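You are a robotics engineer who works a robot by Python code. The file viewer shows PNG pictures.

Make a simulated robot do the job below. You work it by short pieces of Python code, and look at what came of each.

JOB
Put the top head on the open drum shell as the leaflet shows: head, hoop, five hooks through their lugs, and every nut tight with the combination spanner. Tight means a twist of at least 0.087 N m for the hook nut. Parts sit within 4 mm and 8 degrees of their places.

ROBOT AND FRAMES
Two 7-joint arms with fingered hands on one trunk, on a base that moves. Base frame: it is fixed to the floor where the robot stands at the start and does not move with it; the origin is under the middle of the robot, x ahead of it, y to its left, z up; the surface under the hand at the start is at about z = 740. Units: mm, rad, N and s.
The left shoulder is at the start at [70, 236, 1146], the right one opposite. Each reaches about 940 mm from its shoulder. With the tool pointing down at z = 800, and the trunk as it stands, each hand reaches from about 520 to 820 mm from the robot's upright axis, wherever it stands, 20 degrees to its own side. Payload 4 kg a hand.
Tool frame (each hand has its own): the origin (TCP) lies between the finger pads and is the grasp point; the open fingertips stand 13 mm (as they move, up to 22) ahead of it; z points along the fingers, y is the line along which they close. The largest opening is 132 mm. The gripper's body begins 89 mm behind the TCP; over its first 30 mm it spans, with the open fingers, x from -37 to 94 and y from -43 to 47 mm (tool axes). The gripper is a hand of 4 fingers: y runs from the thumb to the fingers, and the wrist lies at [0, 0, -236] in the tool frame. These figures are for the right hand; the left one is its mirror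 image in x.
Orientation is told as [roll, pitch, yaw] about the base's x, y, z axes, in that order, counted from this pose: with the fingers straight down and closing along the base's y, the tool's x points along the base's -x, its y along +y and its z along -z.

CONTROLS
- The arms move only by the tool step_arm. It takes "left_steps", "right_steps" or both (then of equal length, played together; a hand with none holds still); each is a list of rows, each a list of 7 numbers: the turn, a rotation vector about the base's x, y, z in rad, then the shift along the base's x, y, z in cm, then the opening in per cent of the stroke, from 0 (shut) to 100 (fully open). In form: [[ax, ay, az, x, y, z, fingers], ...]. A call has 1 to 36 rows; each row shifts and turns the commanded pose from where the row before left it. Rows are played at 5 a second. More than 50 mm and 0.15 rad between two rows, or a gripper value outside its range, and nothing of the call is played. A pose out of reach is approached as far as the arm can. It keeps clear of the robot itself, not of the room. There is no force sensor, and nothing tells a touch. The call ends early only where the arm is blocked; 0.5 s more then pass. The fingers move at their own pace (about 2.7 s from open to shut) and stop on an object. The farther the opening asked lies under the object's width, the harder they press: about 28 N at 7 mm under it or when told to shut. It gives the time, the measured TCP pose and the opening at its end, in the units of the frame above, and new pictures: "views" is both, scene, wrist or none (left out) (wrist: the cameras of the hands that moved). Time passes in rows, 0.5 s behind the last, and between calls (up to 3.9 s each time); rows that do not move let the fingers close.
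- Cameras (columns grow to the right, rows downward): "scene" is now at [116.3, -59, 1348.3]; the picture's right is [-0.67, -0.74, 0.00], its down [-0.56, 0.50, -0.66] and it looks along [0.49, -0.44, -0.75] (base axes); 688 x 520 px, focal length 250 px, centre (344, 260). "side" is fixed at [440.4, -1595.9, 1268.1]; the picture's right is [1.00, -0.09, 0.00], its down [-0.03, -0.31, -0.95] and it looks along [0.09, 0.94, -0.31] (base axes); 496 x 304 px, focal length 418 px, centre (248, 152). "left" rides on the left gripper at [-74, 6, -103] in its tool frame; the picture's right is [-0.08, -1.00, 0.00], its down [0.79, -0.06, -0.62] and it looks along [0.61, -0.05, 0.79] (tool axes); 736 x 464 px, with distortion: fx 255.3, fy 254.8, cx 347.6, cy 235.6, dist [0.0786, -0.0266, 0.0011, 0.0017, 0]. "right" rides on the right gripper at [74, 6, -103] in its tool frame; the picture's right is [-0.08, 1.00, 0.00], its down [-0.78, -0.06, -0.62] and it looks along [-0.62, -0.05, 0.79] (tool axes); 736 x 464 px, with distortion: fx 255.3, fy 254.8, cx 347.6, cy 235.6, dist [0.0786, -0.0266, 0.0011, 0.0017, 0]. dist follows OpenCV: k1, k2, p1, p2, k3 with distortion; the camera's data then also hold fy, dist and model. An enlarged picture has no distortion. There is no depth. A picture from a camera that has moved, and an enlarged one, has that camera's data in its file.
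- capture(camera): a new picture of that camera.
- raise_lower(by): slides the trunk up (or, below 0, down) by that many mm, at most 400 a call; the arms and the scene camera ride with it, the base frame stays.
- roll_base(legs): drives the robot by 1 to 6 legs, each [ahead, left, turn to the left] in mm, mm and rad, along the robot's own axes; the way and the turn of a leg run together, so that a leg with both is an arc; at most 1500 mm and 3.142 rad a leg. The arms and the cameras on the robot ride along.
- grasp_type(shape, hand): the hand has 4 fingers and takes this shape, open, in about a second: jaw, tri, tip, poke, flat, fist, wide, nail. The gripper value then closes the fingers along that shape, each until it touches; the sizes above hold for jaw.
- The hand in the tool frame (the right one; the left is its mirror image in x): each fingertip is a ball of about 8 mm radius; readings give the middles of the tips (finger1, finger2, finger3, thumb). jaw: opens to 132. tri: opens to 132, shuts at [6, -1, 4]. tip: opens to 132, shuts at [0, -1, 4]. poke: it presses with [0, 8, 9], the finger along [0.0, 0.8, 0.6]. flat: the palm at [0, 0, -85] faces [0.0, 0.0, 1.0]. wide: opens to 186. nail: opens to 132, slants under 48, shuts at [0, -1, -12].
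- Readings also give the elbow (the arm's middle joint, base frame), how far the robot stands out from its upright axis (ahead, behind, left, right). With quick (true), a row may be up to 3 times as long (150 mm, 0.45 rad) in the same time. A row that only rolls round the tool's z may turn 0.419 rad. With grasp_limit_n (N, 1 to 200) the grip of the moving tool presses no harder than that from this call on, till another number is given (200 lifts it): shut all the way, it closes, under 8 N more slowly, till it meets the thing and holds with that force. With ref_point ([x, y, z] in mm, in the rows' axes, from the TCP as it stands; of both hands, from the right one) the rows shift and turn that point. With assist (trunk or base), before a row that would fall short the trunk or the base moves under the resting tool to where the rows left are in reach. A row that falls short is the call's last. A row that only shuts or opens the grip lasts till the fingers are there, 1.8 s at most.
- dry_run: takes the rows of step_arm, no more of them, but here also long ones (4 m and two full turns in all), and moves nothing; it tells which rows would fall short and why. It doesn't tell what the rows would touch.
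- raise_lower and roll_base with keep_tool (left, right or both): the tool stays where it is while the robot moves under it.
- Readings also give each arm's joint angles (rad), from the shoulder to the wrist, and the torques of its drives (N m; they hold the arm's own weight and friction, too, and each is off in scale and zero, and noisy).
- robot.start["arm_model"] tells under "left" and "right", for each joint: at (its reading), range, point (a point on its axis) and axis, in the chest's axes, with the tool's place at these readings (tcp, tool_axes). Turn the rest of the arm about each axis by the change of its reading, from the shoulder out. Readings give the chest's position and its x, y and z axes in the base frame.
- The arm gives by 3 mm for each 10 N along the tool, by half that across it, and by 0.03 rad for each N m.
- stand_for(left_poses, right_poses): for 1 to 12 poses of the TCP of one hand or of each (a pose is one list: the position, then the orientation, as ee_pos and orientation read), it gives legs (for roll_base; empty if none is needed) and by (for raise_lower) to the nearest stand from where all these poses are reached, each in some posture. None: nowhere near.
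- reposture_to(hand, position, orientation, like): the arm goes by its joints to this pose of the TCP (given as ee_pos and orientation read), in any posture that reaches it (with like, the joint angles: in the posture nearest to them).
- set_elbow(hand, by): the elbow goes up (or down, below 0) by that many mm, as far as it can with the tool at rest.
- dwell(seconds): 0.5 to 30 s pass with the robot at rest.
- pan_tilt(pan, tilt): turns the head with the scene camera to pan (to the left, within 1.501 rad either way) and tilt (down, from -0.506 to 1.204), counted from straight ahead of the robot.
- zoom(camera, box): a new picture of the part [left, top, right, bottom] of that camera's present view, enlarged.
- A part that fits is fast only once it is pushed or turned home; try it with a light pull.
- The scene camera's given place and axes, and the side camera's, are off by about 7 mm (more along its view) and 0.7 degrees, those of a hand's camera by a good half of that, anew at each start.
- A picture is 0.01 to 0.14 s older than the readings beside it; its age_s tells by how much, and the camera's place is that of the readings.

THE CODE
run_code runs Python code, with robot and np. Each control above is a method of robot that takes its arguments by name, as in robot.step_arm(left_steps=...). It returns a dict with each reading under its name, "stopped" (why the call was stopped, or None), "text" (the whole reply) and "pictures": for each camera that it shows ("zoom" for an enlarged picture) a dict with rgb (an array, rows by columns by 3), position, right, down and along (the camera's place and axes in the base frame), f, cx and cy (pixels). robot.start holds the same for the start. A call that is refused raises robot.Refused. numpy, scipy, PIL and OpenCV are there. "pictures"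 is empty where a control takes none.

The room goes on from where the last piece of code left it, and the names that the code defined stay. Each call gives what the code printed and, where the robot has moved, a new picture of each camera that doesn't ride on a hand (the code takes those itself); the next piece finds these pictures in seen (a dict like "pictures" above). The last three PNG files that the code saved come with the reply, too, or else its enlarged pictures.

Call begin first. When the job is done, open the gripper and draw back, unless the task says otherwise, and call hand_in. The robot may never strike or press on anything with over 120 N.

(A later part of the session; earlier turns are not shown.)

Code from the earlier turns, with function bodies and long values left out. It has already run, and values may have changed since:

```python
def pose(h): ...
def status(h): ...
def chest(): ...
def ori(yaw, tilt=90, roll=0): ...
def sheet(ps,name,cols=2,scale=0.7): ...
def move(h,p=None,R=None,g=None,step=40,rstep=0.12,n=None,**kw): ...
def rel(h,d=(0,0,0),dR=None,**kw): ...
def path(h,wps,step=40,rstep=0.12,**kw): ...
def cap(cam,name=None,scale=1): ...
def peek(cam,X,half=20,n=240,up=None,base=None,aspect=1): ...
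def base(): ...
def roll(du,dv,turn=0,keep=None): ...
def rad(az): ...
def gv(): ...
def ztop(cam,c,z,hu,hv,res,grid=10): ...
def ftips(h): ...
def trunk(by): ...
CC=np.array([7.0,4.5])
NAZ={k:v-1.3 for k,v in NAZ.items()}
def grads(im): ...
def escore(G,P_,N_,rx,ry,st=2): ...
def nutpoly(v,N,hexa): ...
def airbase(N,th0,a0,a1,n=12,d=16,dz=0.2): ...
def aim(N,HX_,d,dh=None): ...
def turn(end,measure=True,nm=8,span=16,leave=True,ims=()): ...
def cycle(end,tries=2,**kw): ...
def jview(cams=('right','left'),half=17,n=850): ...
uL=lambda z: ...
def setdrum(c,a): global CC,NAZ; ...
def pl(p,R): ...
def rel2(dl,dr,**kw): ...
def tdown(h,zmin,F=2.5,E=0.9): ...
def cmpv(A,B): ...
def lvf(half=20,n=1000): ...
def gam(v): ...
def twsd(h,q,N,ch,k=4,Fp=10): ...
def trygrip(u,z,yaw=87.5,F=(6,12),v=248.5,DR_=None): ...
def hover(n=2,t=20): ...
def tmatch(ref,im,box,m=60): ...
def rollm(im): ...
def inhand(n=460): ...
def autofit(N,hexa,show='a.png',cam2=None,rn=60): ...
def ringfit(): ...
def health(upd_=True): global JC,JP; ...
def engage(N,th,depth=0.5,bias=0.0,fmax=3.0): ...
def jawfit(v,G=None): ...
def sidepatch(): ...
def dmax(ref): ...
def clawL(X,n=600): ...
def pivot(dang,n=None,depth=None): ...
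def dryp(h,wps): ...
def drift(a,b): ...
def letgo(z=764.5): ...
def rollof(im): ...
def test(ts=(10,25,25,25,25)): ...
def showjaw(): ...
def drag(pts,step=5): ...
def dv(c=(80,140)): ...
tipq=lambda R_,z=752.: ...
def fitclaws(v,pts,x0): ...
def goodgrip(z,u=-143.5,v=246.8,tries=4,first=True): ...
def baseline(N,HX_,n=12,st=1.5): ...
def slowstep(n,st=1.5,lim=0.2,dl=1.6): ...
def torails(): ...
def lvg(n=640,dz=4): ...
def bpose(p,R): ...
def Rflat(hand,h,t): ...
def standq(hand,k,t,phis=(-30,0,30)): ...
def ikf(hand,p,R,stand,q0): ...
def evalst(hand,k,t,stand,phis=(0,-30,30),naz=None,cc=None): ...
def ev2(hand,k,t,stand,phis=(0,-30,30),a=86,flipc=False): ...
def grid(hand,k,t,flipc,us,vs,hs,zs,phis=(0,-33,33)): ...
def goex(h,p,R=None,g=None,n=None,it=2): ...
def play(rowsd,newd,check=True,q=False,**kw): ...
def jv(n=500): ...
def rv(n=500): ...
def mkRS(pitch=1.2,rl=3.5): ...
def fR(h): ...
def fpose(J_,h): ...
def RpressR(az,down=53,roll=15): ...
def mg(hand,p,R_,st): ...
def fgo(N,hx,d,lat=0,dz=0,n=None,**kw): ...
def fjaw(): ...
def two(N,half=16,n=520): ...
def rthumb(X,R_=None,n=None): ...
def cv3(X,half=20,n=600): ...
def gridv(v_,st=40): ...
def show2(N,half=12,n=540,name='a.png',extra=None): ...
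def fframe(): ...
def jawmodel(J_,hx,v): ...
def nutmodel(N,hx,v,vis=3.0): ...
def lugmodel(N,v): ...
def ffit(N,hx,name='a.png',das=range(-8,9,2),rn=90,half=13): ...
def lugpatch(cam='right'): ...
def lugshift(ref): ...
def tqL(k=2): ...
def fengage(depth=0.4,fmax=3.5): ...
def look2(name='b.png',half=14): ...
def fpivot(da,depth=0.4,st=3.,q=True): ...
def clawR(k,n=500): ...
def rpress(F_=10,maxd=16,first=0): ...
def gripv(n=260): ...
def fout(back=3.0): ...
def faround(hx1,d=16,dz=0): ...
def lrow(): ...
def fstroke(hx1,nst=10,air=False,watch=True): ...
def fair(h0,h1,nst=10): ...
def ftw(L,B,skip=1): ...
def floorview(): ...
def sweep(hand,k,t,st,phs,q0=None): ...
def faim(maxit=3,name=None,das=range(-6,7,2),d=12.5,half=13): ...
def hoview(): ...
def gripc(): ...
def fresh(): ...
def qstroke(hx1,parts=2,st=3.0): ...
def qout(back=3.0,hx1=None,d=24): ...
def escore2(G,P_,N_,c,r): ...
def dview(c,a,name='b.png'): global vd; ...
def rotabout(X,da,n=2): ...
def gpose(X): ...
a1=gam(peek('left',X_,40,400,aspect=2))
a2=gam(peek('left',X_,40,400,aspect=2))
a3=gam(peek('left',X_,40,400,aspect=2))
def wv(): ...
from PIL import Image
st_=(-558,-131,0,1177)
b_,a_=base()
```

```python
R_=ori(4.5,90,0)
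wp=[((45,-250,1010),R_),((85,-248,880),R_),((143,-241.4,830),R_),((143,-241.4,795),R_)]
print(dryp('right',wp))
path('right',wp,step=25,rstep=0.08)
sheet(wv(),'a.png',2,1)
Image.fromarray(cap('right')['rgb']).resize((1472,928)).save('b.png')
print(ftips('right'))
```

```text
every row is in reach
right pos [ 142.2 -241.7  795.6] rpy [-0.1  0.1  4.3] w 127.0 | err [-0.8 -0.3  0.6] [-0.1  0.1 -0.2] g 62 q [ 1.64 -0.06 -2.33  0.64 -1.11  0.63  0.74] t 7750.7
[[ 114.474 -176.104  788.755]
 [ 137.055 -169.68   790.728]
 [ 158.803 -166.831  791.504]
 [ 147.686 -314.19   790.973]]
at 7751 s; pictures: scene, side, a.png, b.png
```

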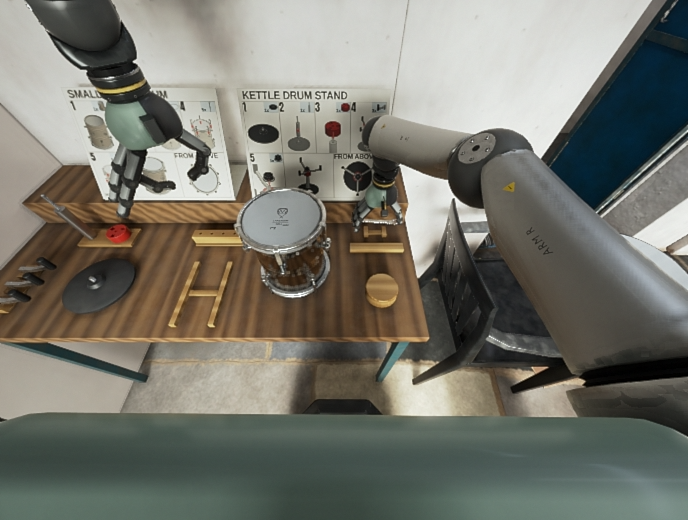

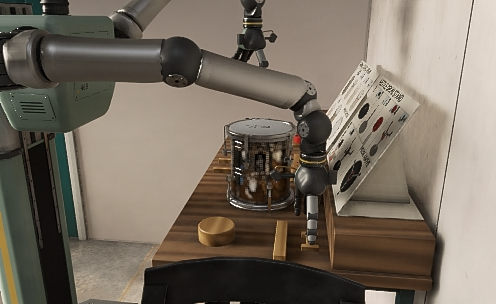

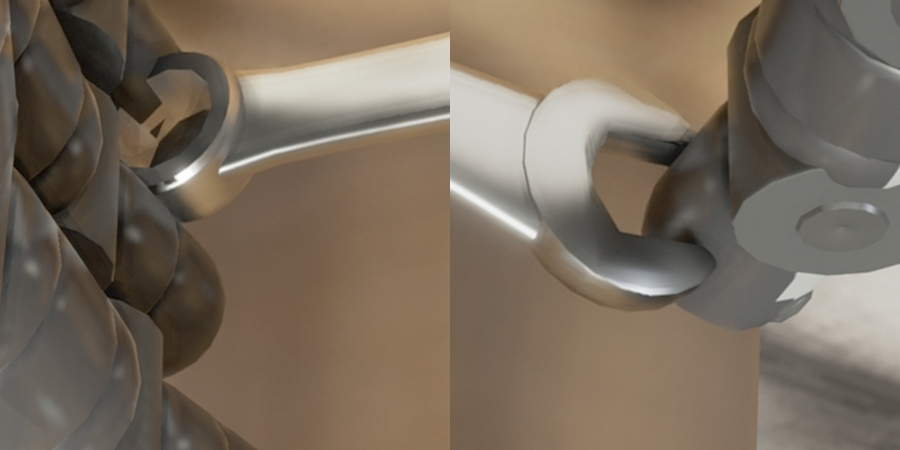

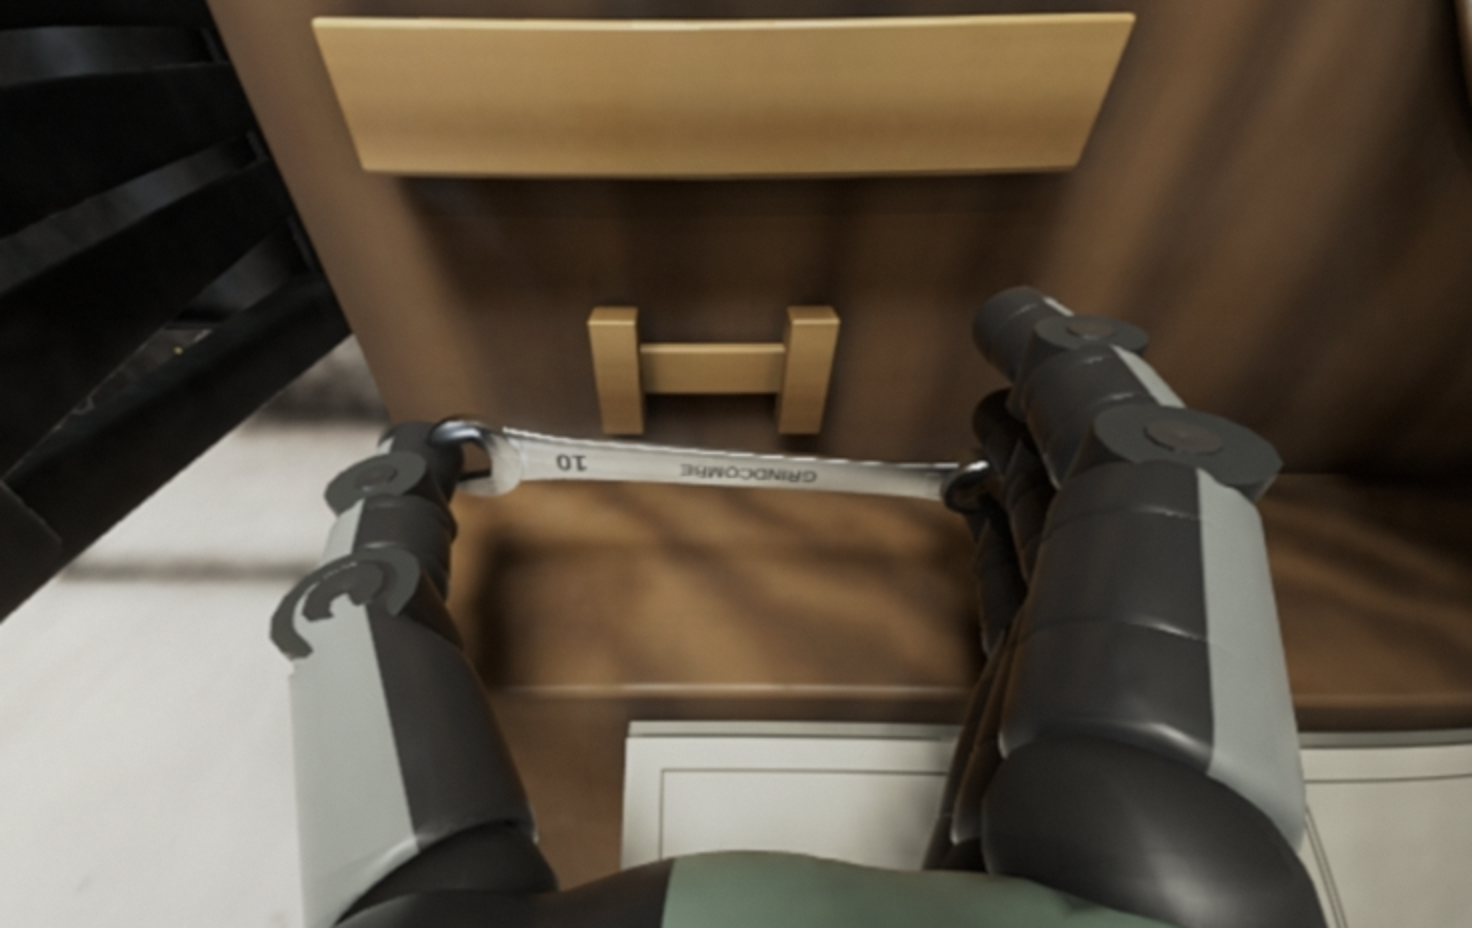

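```python
move('right',(143,-241.4,772),R_,n=3)
goex('right',(142.5,-241.4,761),R_,n=3)
status('right')
im=ztop('right',(146,-243),758,35,85,0.15)
sheet([im],'b.png',1,1)
sheet(wv(),'a.png',2,1)
```

```text
right pos [ 143.1 -241.8  772.2] rpy [-0.1  0.1  4.3] w 127.0 | err [ 0.1 -0.4  0.2] [-0.1  0.1 -0.2] g 62 q [ 1.59 -0.08 -2.36  0.58 -1.08  0.64  0.74] t 7751.9
right pos [ 141.5 -241.2  761.5] rpy [-0.1  0.1  4.2] w 127.0 | err [-0.4 -2.6 -0.1] [-0.1  0.1 -0.3] g 62 q [ 1.56 -0.1  -2.37  0.56 -1.06  0.65  0.75] t 7754.0
at 7754 s; pictures: scene, side, b.png, a.png
```

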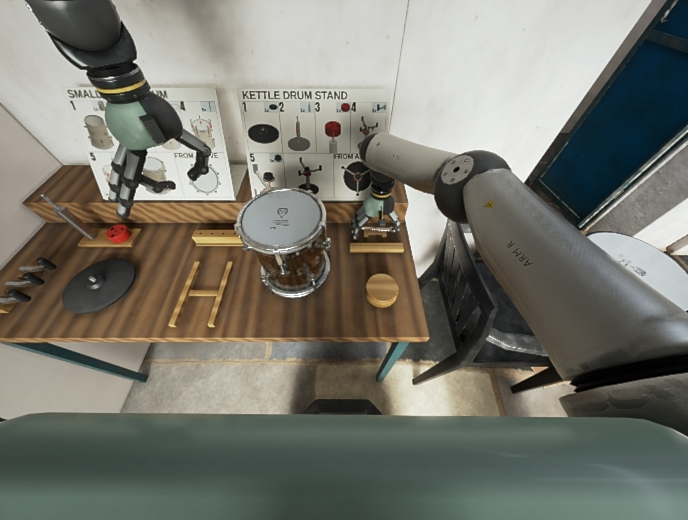

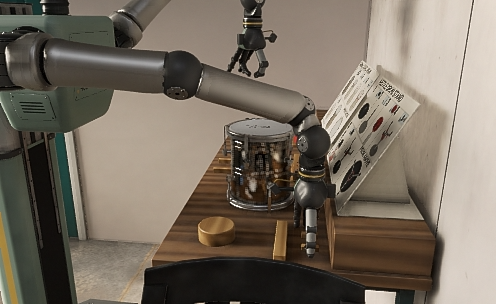

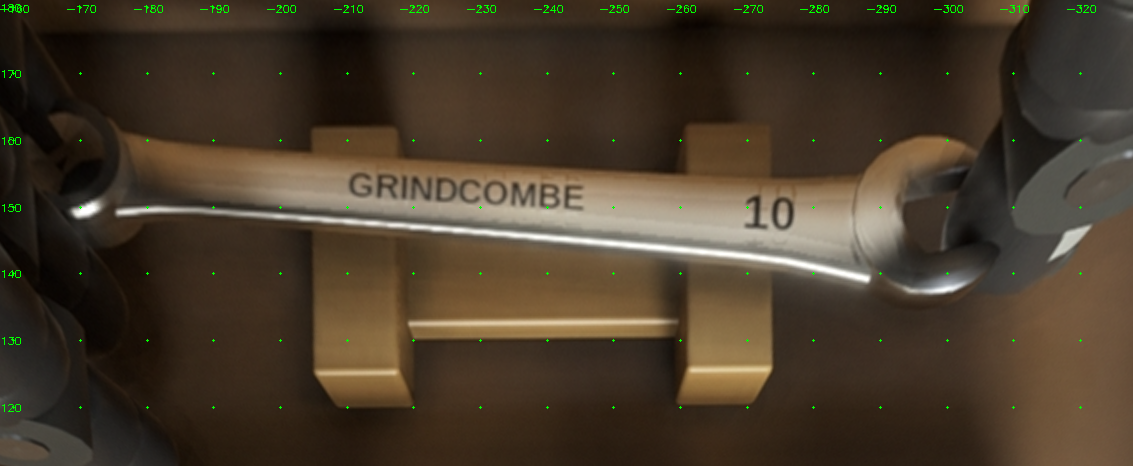

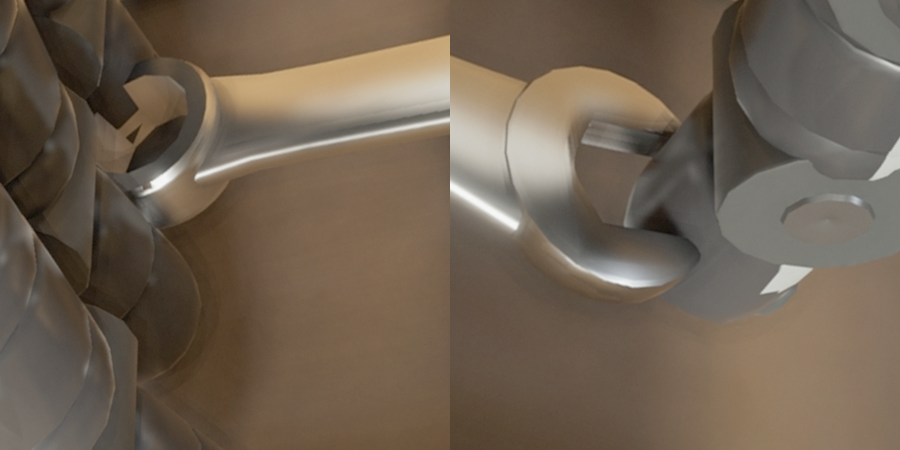

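```python
rel('right',np.array([-1.0,-2.0,-4.3]),n=3)
sheet(wv(),'a.png',2,1)
move('right',g=70,n=3); move('right',g=77,n=3)
im=ztop('right',(146,-243),758,35,95,0.15)
sheet([im],'b.png',1,1)
print(ftips('right'))
```

```text
right pos [ 141.7 -242.2  757.1] rpy [-0.1  0.1  4.3] w 127.0 | err [ 0.8 -1.6 -0.2] [-0.1  0.1 -0.2] g 62 q [ 1.56 -0.09 -2.36  0.57 -1.06  0.63  0.75] t 7754.8
right pos [ 141.6 -242.3  757. ] rpy [-0.1  0.1  4.2] w 130.1 | err [ 0.8 -1.7 -0.3] [-0.1  0.1 -0.3] g 70 q [ 1.56 -0.09 -2.36  0.57 -1.06  0.63  0.75] t 7755.6
right pos [ 141.6 -242.3  757.2] rpy [-0.1  0.1  4.2] w 141.6 | err [ 0.8 -1.7 -0.1] [-0.1  0.1 -0.3] g 77 q [ 1.56 -0.09 -2.36  0.57 -1.06  0.63  0.75] t 7757.2
[[ 112.813 -165.547  754.568]
 [ 136.289 -161.611  755.618]
 [ 158.731 -161.363  754.975]
 [ 147.574 -323.017  756.481]]
at 7757 s; pictures: scene, side, a.png, b.png
```

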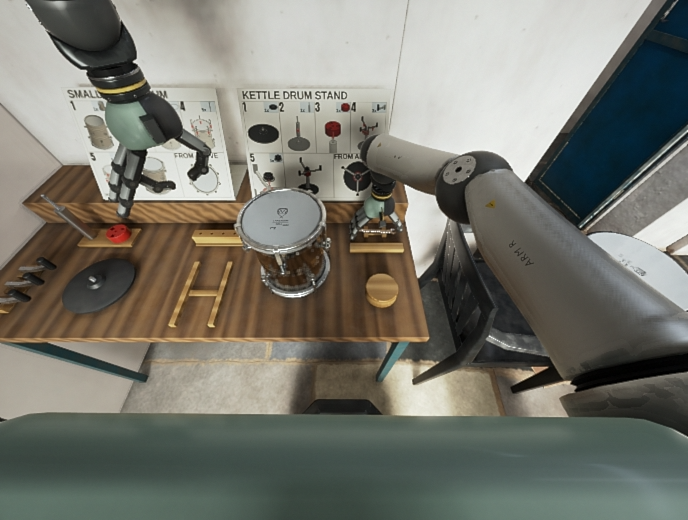

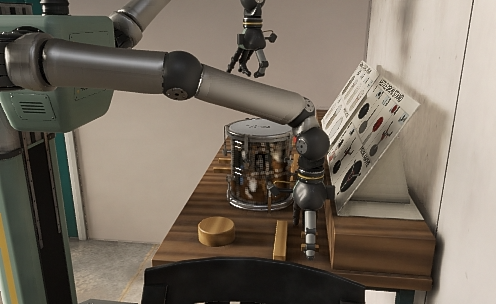

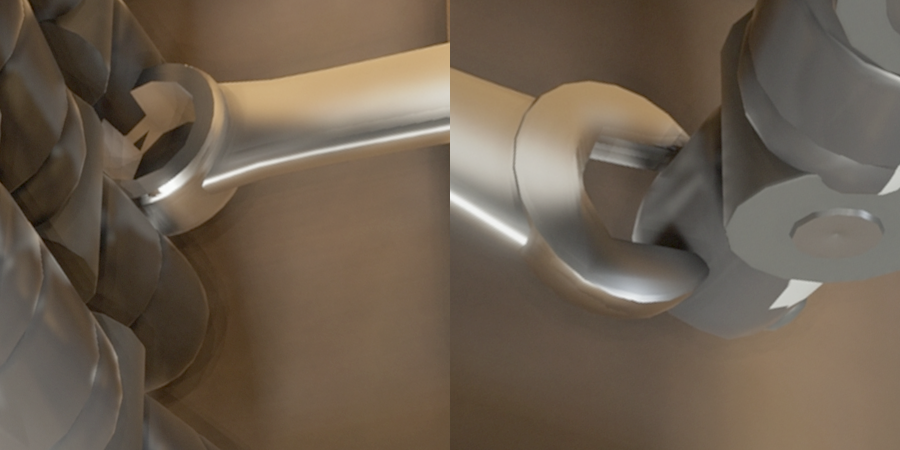

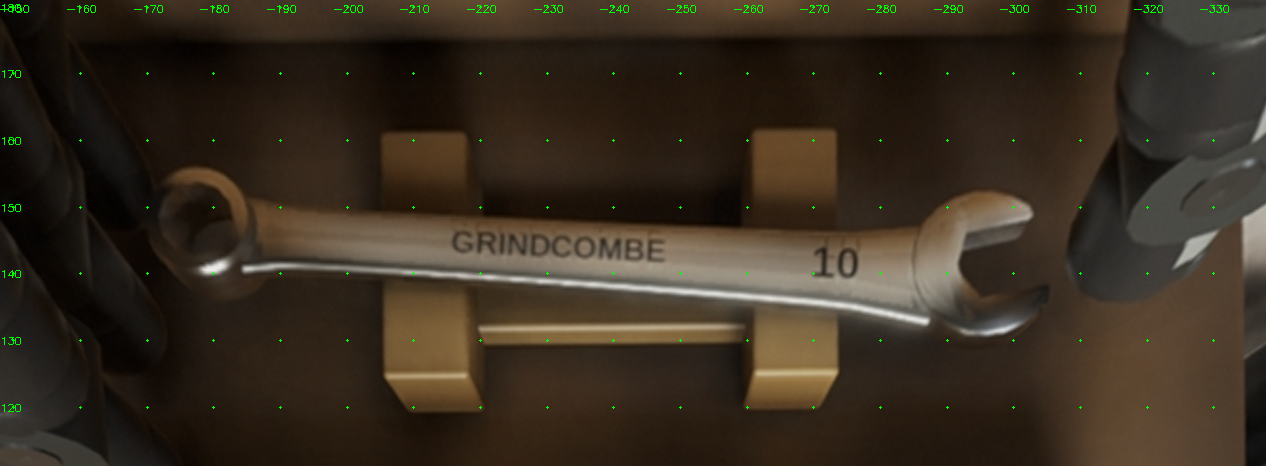

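```python
move('right',g=84,n=3)
rel('right',np.array([0,0,30.]),n=4)
move('right',(120,-250,850),R_)
im=ztop('right',(146,-243),758,35,95,0.15)
sheet([im],'b.png',1,1)
print(CC,NAZ)
```

```text
right pos [ 141.6 -242.3  757.2] rpy [-0.1  0.1  4.2] w 156.0 | err [ 0.8 -1.7 -0.1] [-0.1  0.1 -0.3] g 84 q [ 1.56 -0.09 -2.36  0.57 -1.06  0.63  0.75] t 7758.4
right pos [ 141.  -241.7  786.1] rpy [-0.1  0.1  4.3] w 156.0 | err [ 0.1 -1.  -1.2] [-0.1  0.1 -0.2] g 84 q [ 1.62 -0.05 -2.31  0.64 -1.11  0.61  0.74] t 7759.5
right pos [ 119.8 -252.3  849.5] rpy [-0.1  0.1  4.3] w 156.0 | err [-0.2 -2.3 -0.5] [-0.1  0.1 -0.2] g 84 q [ 1.77  0.1  -2.16  0.94 -1.21  0.49  0.78] t 7760.5
[0.833 8.995] {'A': np.float64(181.45133149193165), 'B': np.float64(253.45133149193165), 'C': np.float64(325.4513314919317), 'D': np.float64(37.45133149193168), 'E': np.float64(109.45133149193168)}
at 7760 s; pictures: scene, side, b.png
```

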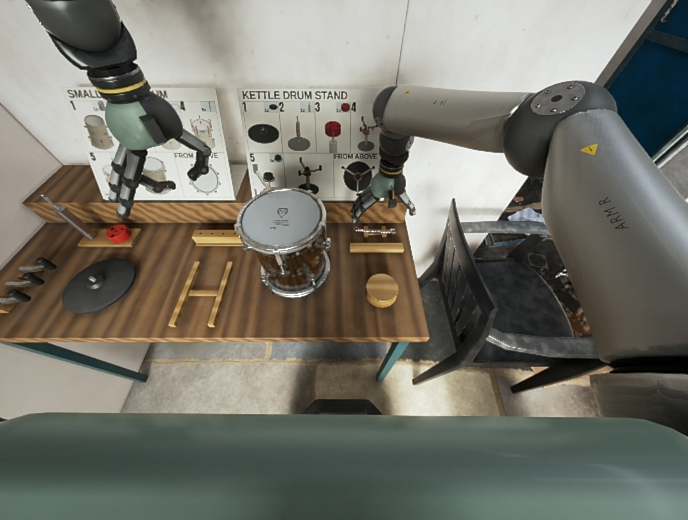

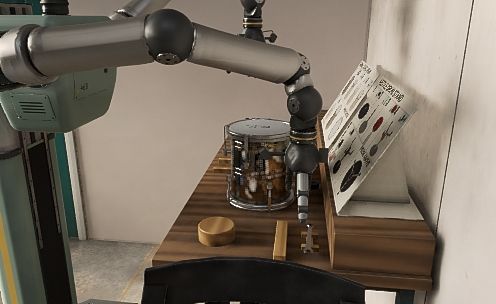

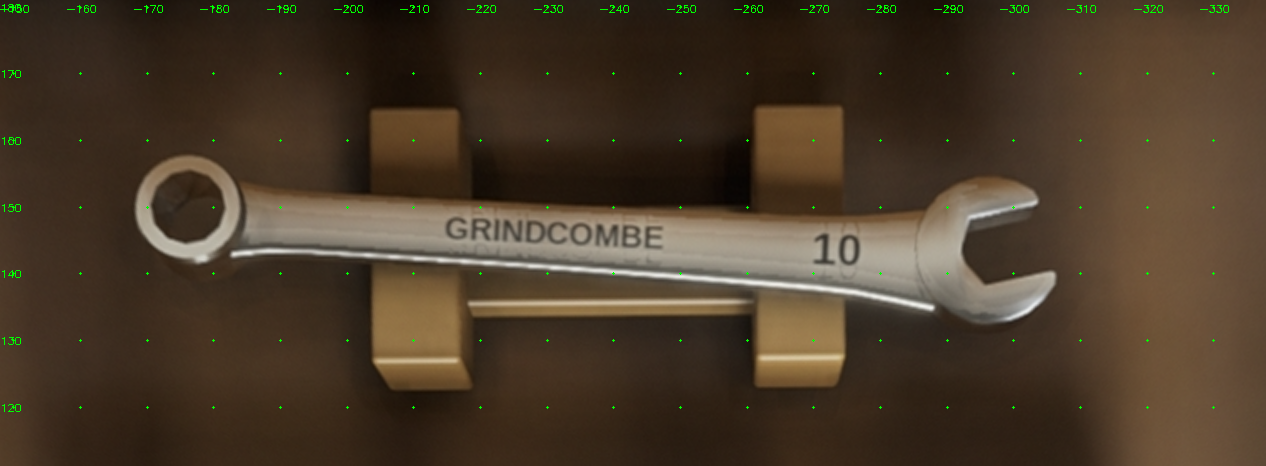

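```python
wp=[((40,-290,960),ori(0,90,0)),((-150,-380,1000),ori(-20,90,0))]
print(dryp('right',wp)); path('right',wp)
wp=[((-150,330,1050),ori(40,90,0))]
print(dryp('left',wp)); path('left',wp)
a1=peek('scene',[CC[0],CC[1],880],170,900)
a2=peek('side',[CC[0],CC[1],850],150,900)
sheet([a1,a2],'a.png',2,1)
a3=peek('scene',[290,250,960],230,1300)
sheet([a3],'b.png',1,1)
```

```text
every row is in reach
right pos [-153.  -382.7  999.7] rpy [  0.4  -0.1 -20.1] w 156.0 | err [-3.  -2.7 -0.3] [ 0.4 -0.2 -0.1] g 84 q [ 2.48  0.87 -2.19  2.3  -1.3   0.49  1.66] t 7763.0
left hand would fall short: row 4, 5 (row 4: joint 3, 5 at its end (1 is at the shoulder); short by 42.0 mm and 0.017 rad; another posture of the arm reaches the last pose; with assist the robot looks for a place from which the rows are in reach)
Traceback (most recent call last):
  File "code812", line 4, in <module>
    print(dryp('left',wp)); path('left',wp)
                            ~~~~^^^^^^^^^^^
  File "code15", line 33, in path
    return play({h:rows},{h:st},**kw)
  File "code741", line 10, in play
    raise Trouble('dry: '+d['text'][:500])
Trouble: dry: left hand would fall short: row 4, 5, 6 (row 4: joint 3, 5 at its end (1 is at the shoulder); short by 15.0 mm and 0.0 rad; another posture of the arm reaches the last pose; with assist the robot looks for a place from which the rows are in reach)
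left fingertips at the last pose, as now bent (base frame): [[491.0, 7.0, 1062.0], [509.0, -78.0, 1061.0], [450.0, -14.0, 1062.0], [527.0, -114.0, 1062.0]]
at 7763 s; pictures: scene, side
```

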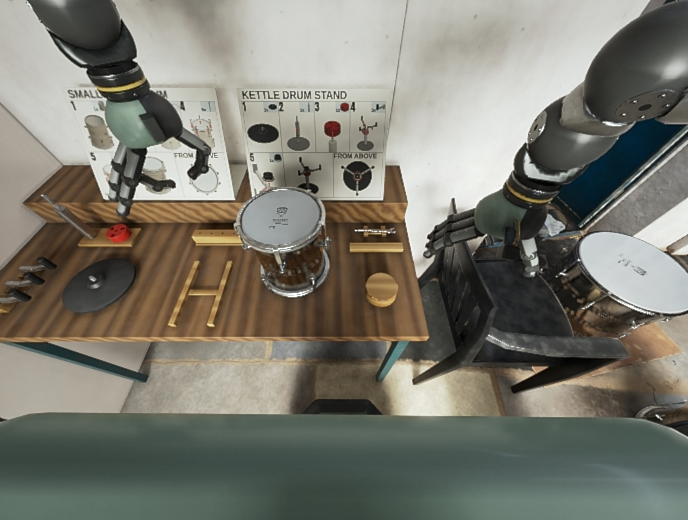

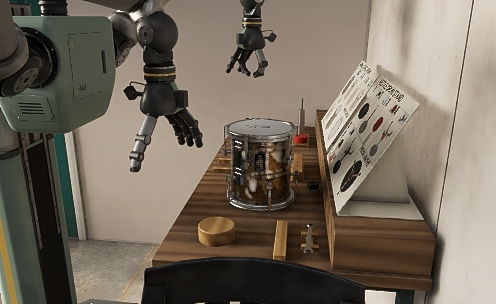

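```python
for p_,y_ in [((-150,300,1000),50),((-190,280,990),55),((-140,260,1000),45)]:
    t_=dryp('left',[(p_,ori(y_,90,0))]); print(p_,t_)
    if t_.startswith('every'):
        move('left',p_,ori(y_,90,0)); break
a1=peek('scene',[CC[0],CC[1],880],170,900)
a2=peek('side',[CC[0],CC[1],850],150,900)
sheet([a1,a2],'a.png',2,1)
a3=peek('scene',[290,250,960],230,1300)
sheet([a3],'b.png',1,1)
```

```text
(-150, 300, 1000) left hand would fall short: row 4 (row 4: joint 3, 5 at its end (1 is at the shoulder); short by 46.0 mm and 0.035 rad; another posture of the arm reaches the last pose; with assist the robot looks for a place from which the rows are in reach)
(-190, 280, 990) left hand would fall short: row 4, 5 (row 4: joint 3, 5 at its end (1 is at the shoulder); short by 14.0 mm and 0.017 rad; another posture of the arm reaches the last pose; with assist the robot looks for a place from which the rows are in reach)
(-140, 260, 1000) every row is in reach
left pos [-139.1  259.1 1000.6] rpy [-0.  -0.4 44.7] w 22.8 | err [ 0.9 -0.9  0.6] [ 0.3 -0.3 -0.3] g 18 q [ 2.76  1.1  -2.57  2.12 -1.45  0.43 -1.56] t 7764.6
at 7765 s; pictures: scene, side, a.png, b.png
```

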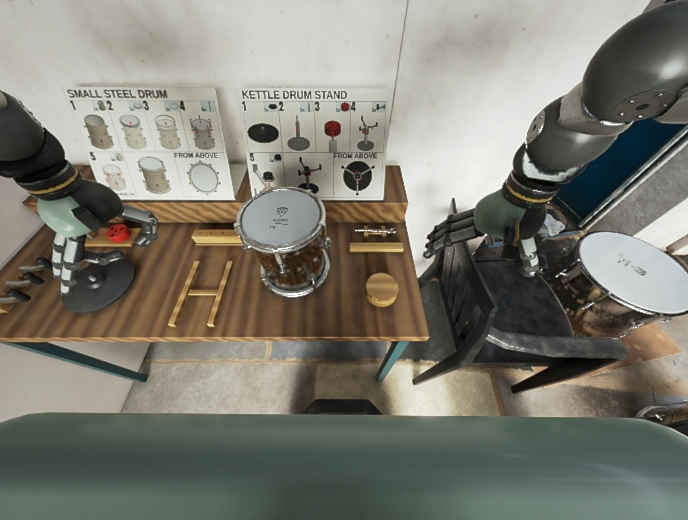

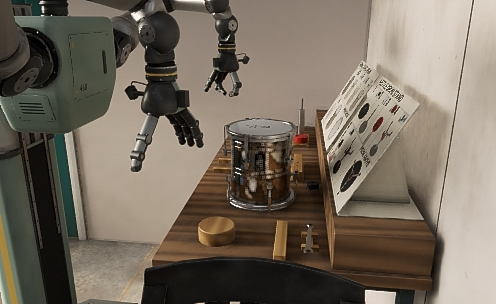

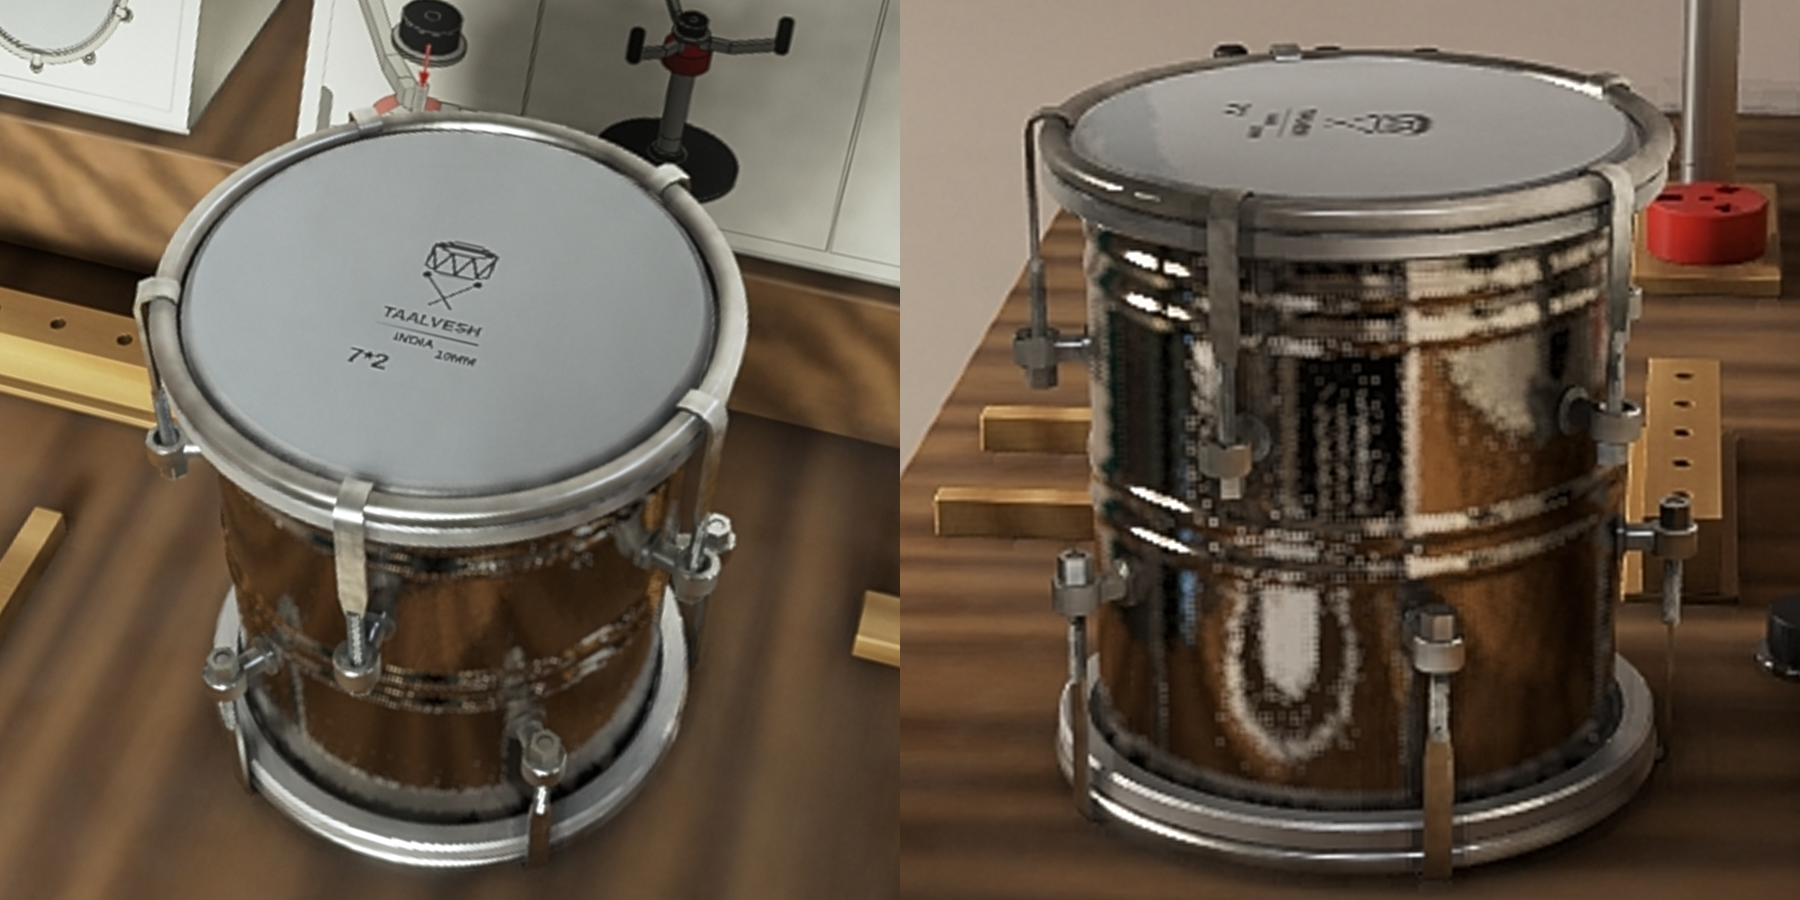

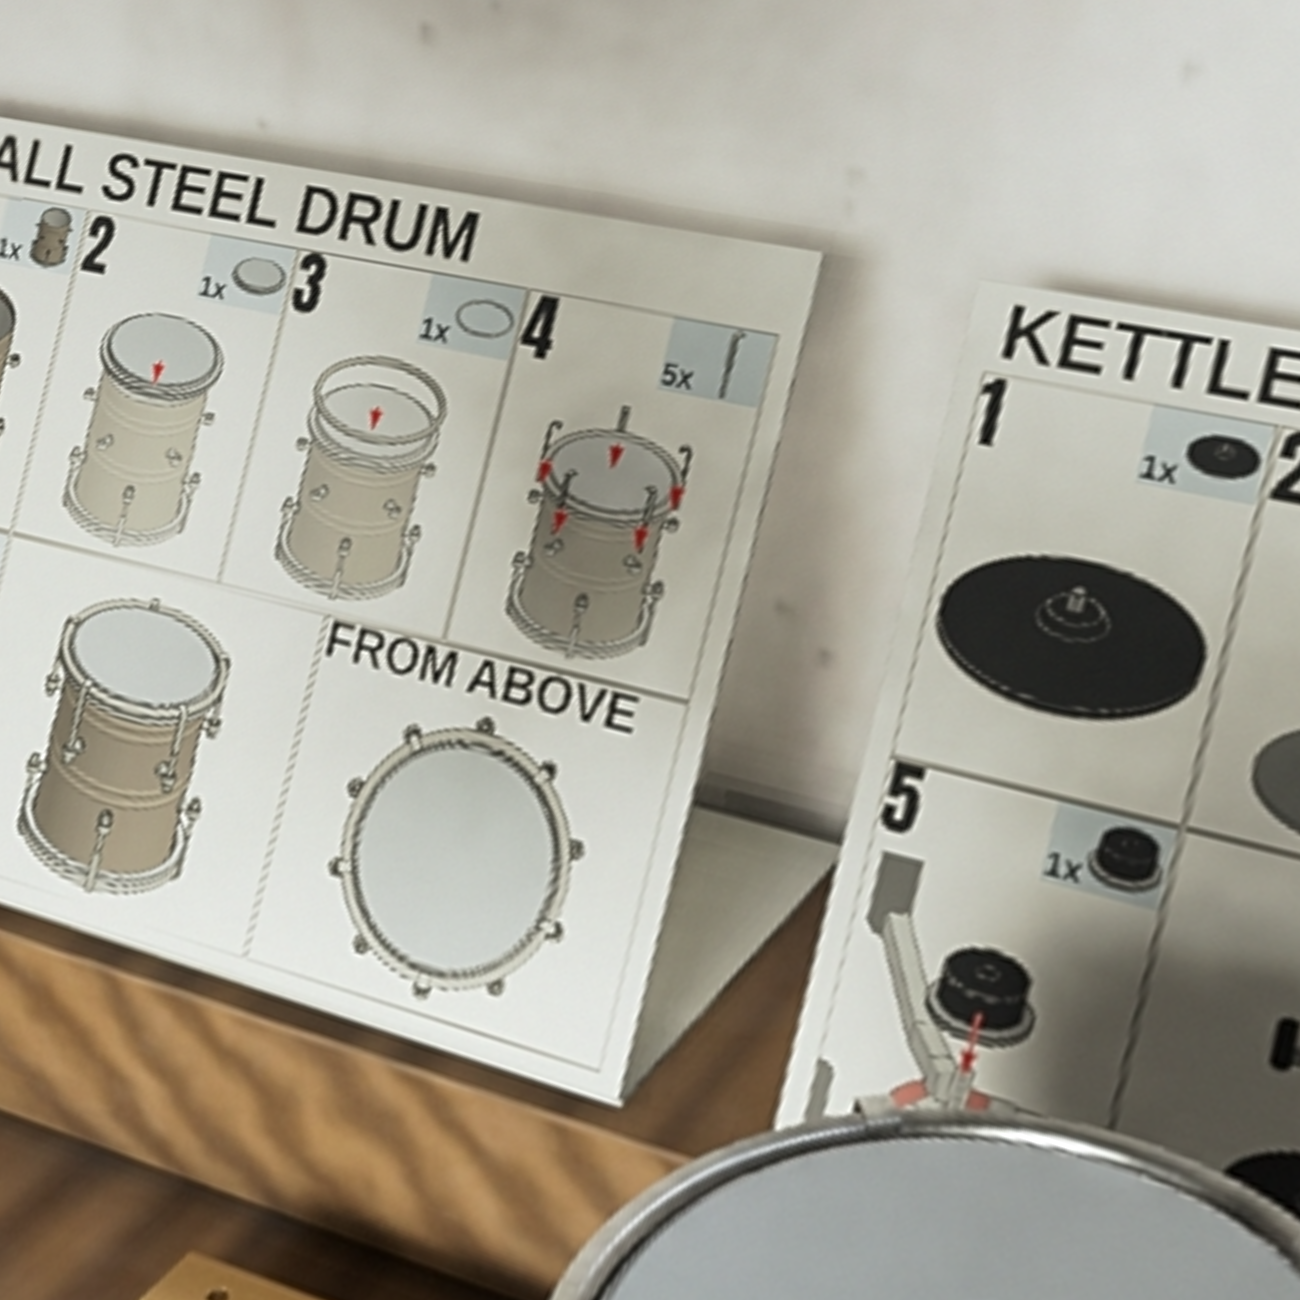

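```python
move('left',g=100,n=2)
move('right',g=100,n=2)
ims=[]
for k in 'ED':
    X_=np.r_[np.array(CC)[:2],885.]+rad(NAZ[k])*110
    try: ims.append(gam(peek('left',X_,60,600)))
    except Exception as ex: print(k,ex)
X_=np.r_[np.array(CC)[:2],885.]+rad(NAZ['A'])*110
ims.append(gam(peek('right',X_,60,600)))
sheet(ims,'a.png',3,1)
Image.fromarray(cap('left')['rgb']).resize((1472,928)).save('b.png')
Image.fromarray(cap('scene')['rgb']).resize((1376,1040)).save('c.png')
```

```text
left pos [-138.6  259.4 1002. ] rpy [-0.  -0.4 44.7] w 131.9 | err [ 1.4 -0.6  2. ] [ 0.3 -0.3 -0.3] g 100 q [ 2.76  1.1  -2.57  2.12 -1.45  0.43 -1.56] t 7767.6
right pos [-150.5 -380.8  999.1] rpy [  0.2   0.  -19.9] w 184.9 | err [-0.5 -0.8 -0.9] [ 0.2 -0.1  0.1] g 100 q [ 2.48  0.87 -2.19  2.29 -1.3   0.49  1.66] t 7769.6
at 7770 s; pictures: scene, side, a.png, b.png, c.png
```

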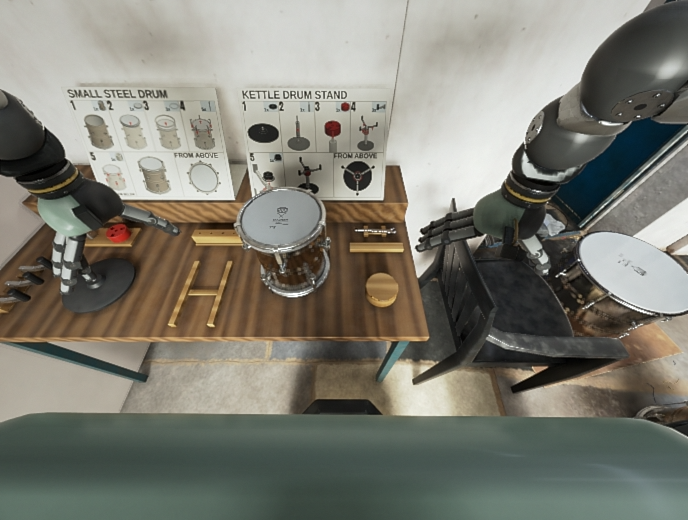

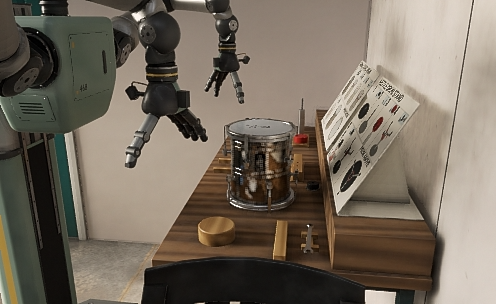

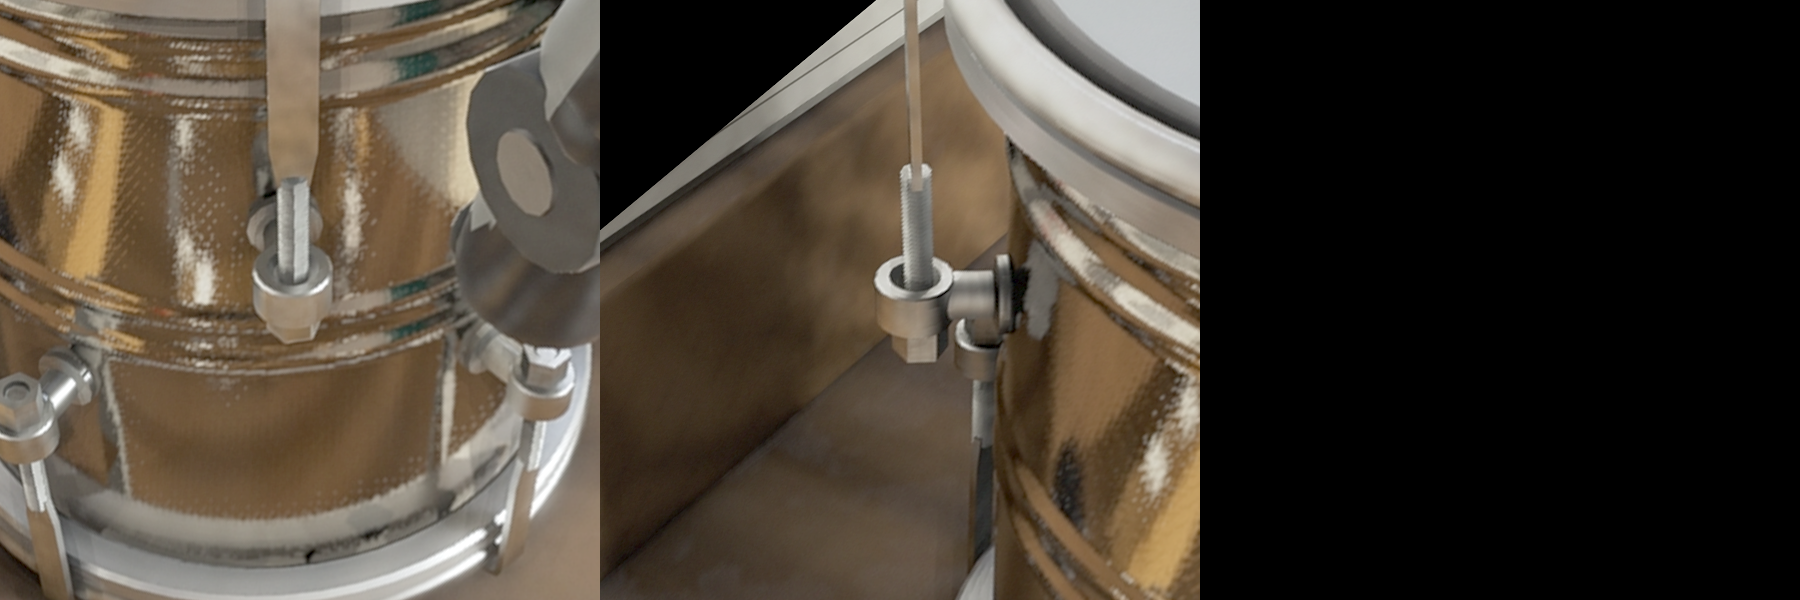

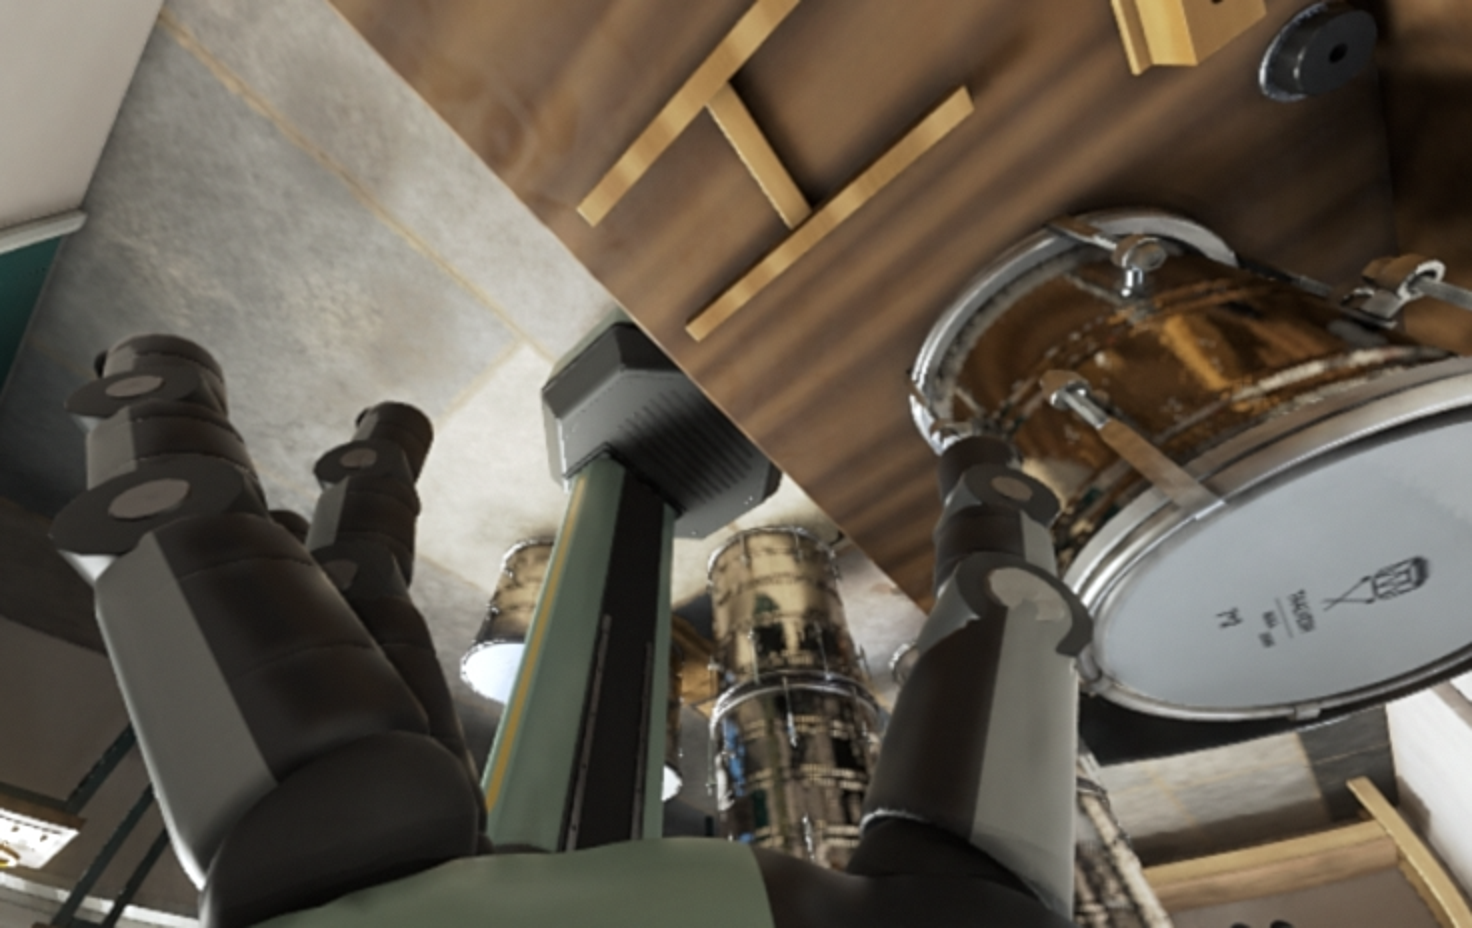

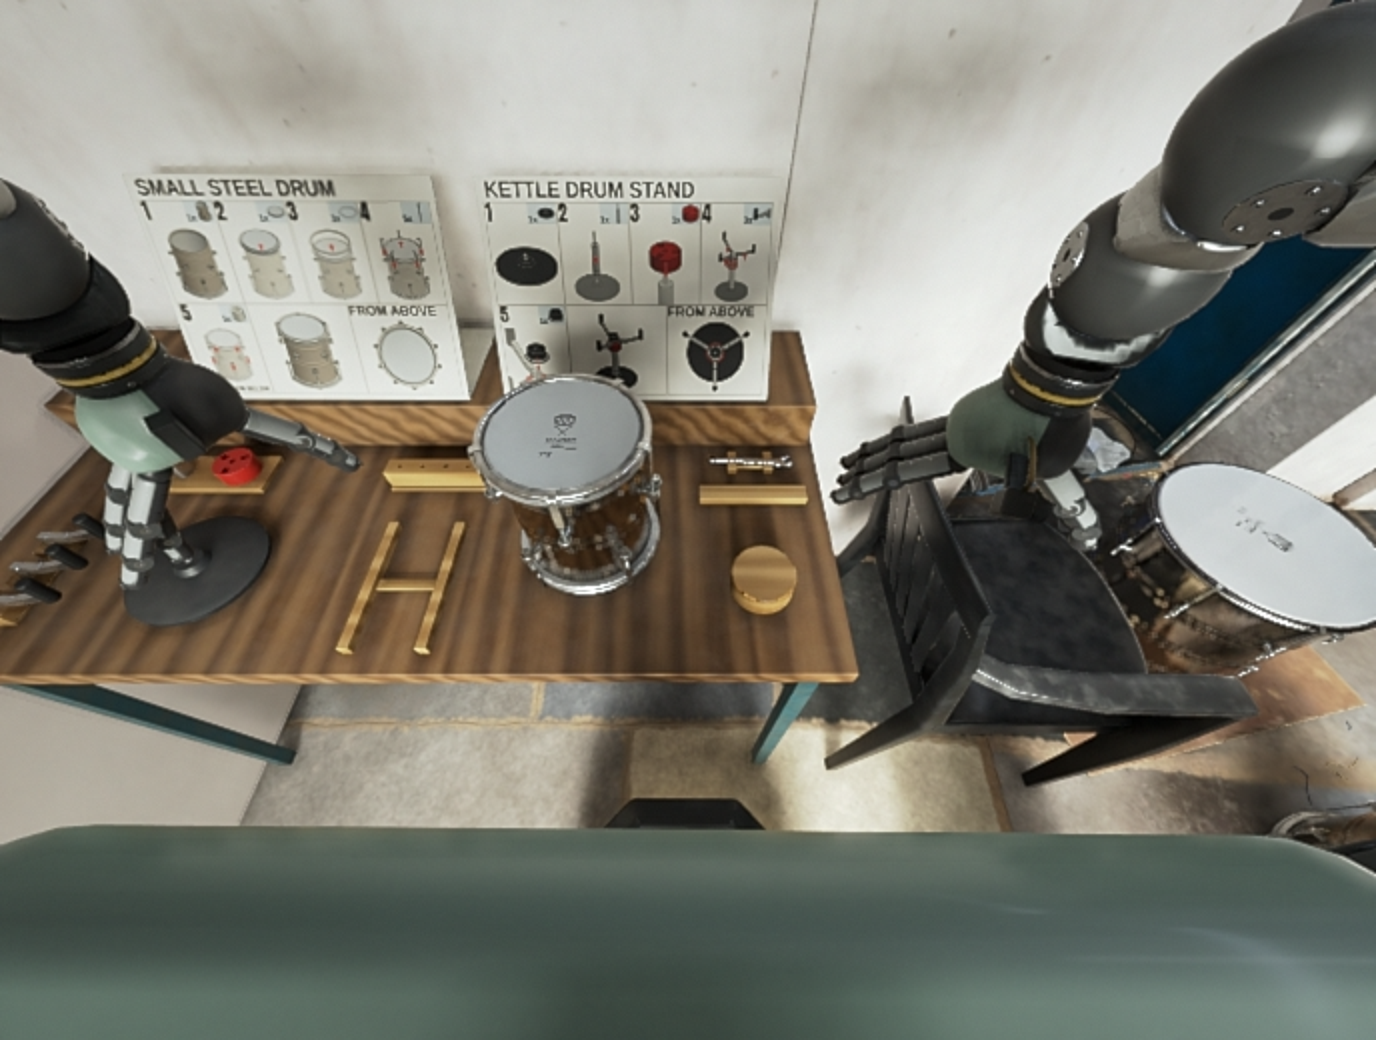

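```python
trunk(60)
roll(-110,20)
robot.dwell(seconds=2)
a1=peek('scene',[0,-60,820],330,1000)
sheet([a1],'a.png',1,1)
```

```text
left pos [-138.7  258.7 1060.2] rpy [ 0.2 -0.4 44.8] w 131.9 | err [0. 0. 0.] [0. 0. 0.] g 100 q [ 2.75  1.1  -2.56  2.12 -1.46  0.43 -1.56] t 7770.9
right pos [-149.9 -381.8 1059.3] rpy [  0.2   0.  -19.9] w 184.9 | err [0. 0. 0.] [0. 0. 0.] g 100 q [ 2.48  0.87 -2.19  2.29 -1.3   0.49  1.65] t 7770.9
chest [-550.761 -132.365 1234.4  ]
base (array([-664.103, -111.057]), np.float64(-0.08594366926962356))
left pos [-248.8  280.5 1060.2] rpy [ 0.  -0.5 44.7] w 131.9 | err [0. 0. 0.] [0. 0. 0.] g 100 q [ 2.75  1.1  -2.56  2.12 -1.46  0.43 -1.56] t 7772.7
right pos [-260.5 -359.7 1059.1] rpy [  0.2  -0.1 -19.9] w 184.9 | err [0. 0. 0.] [0. 0. 0.] g 100 q [ 2.48  0.87 -2.19  2.29 -1.3   0.49  1.66] t 7772.7
at 7775 s; pictures: scene, side, a.png
```

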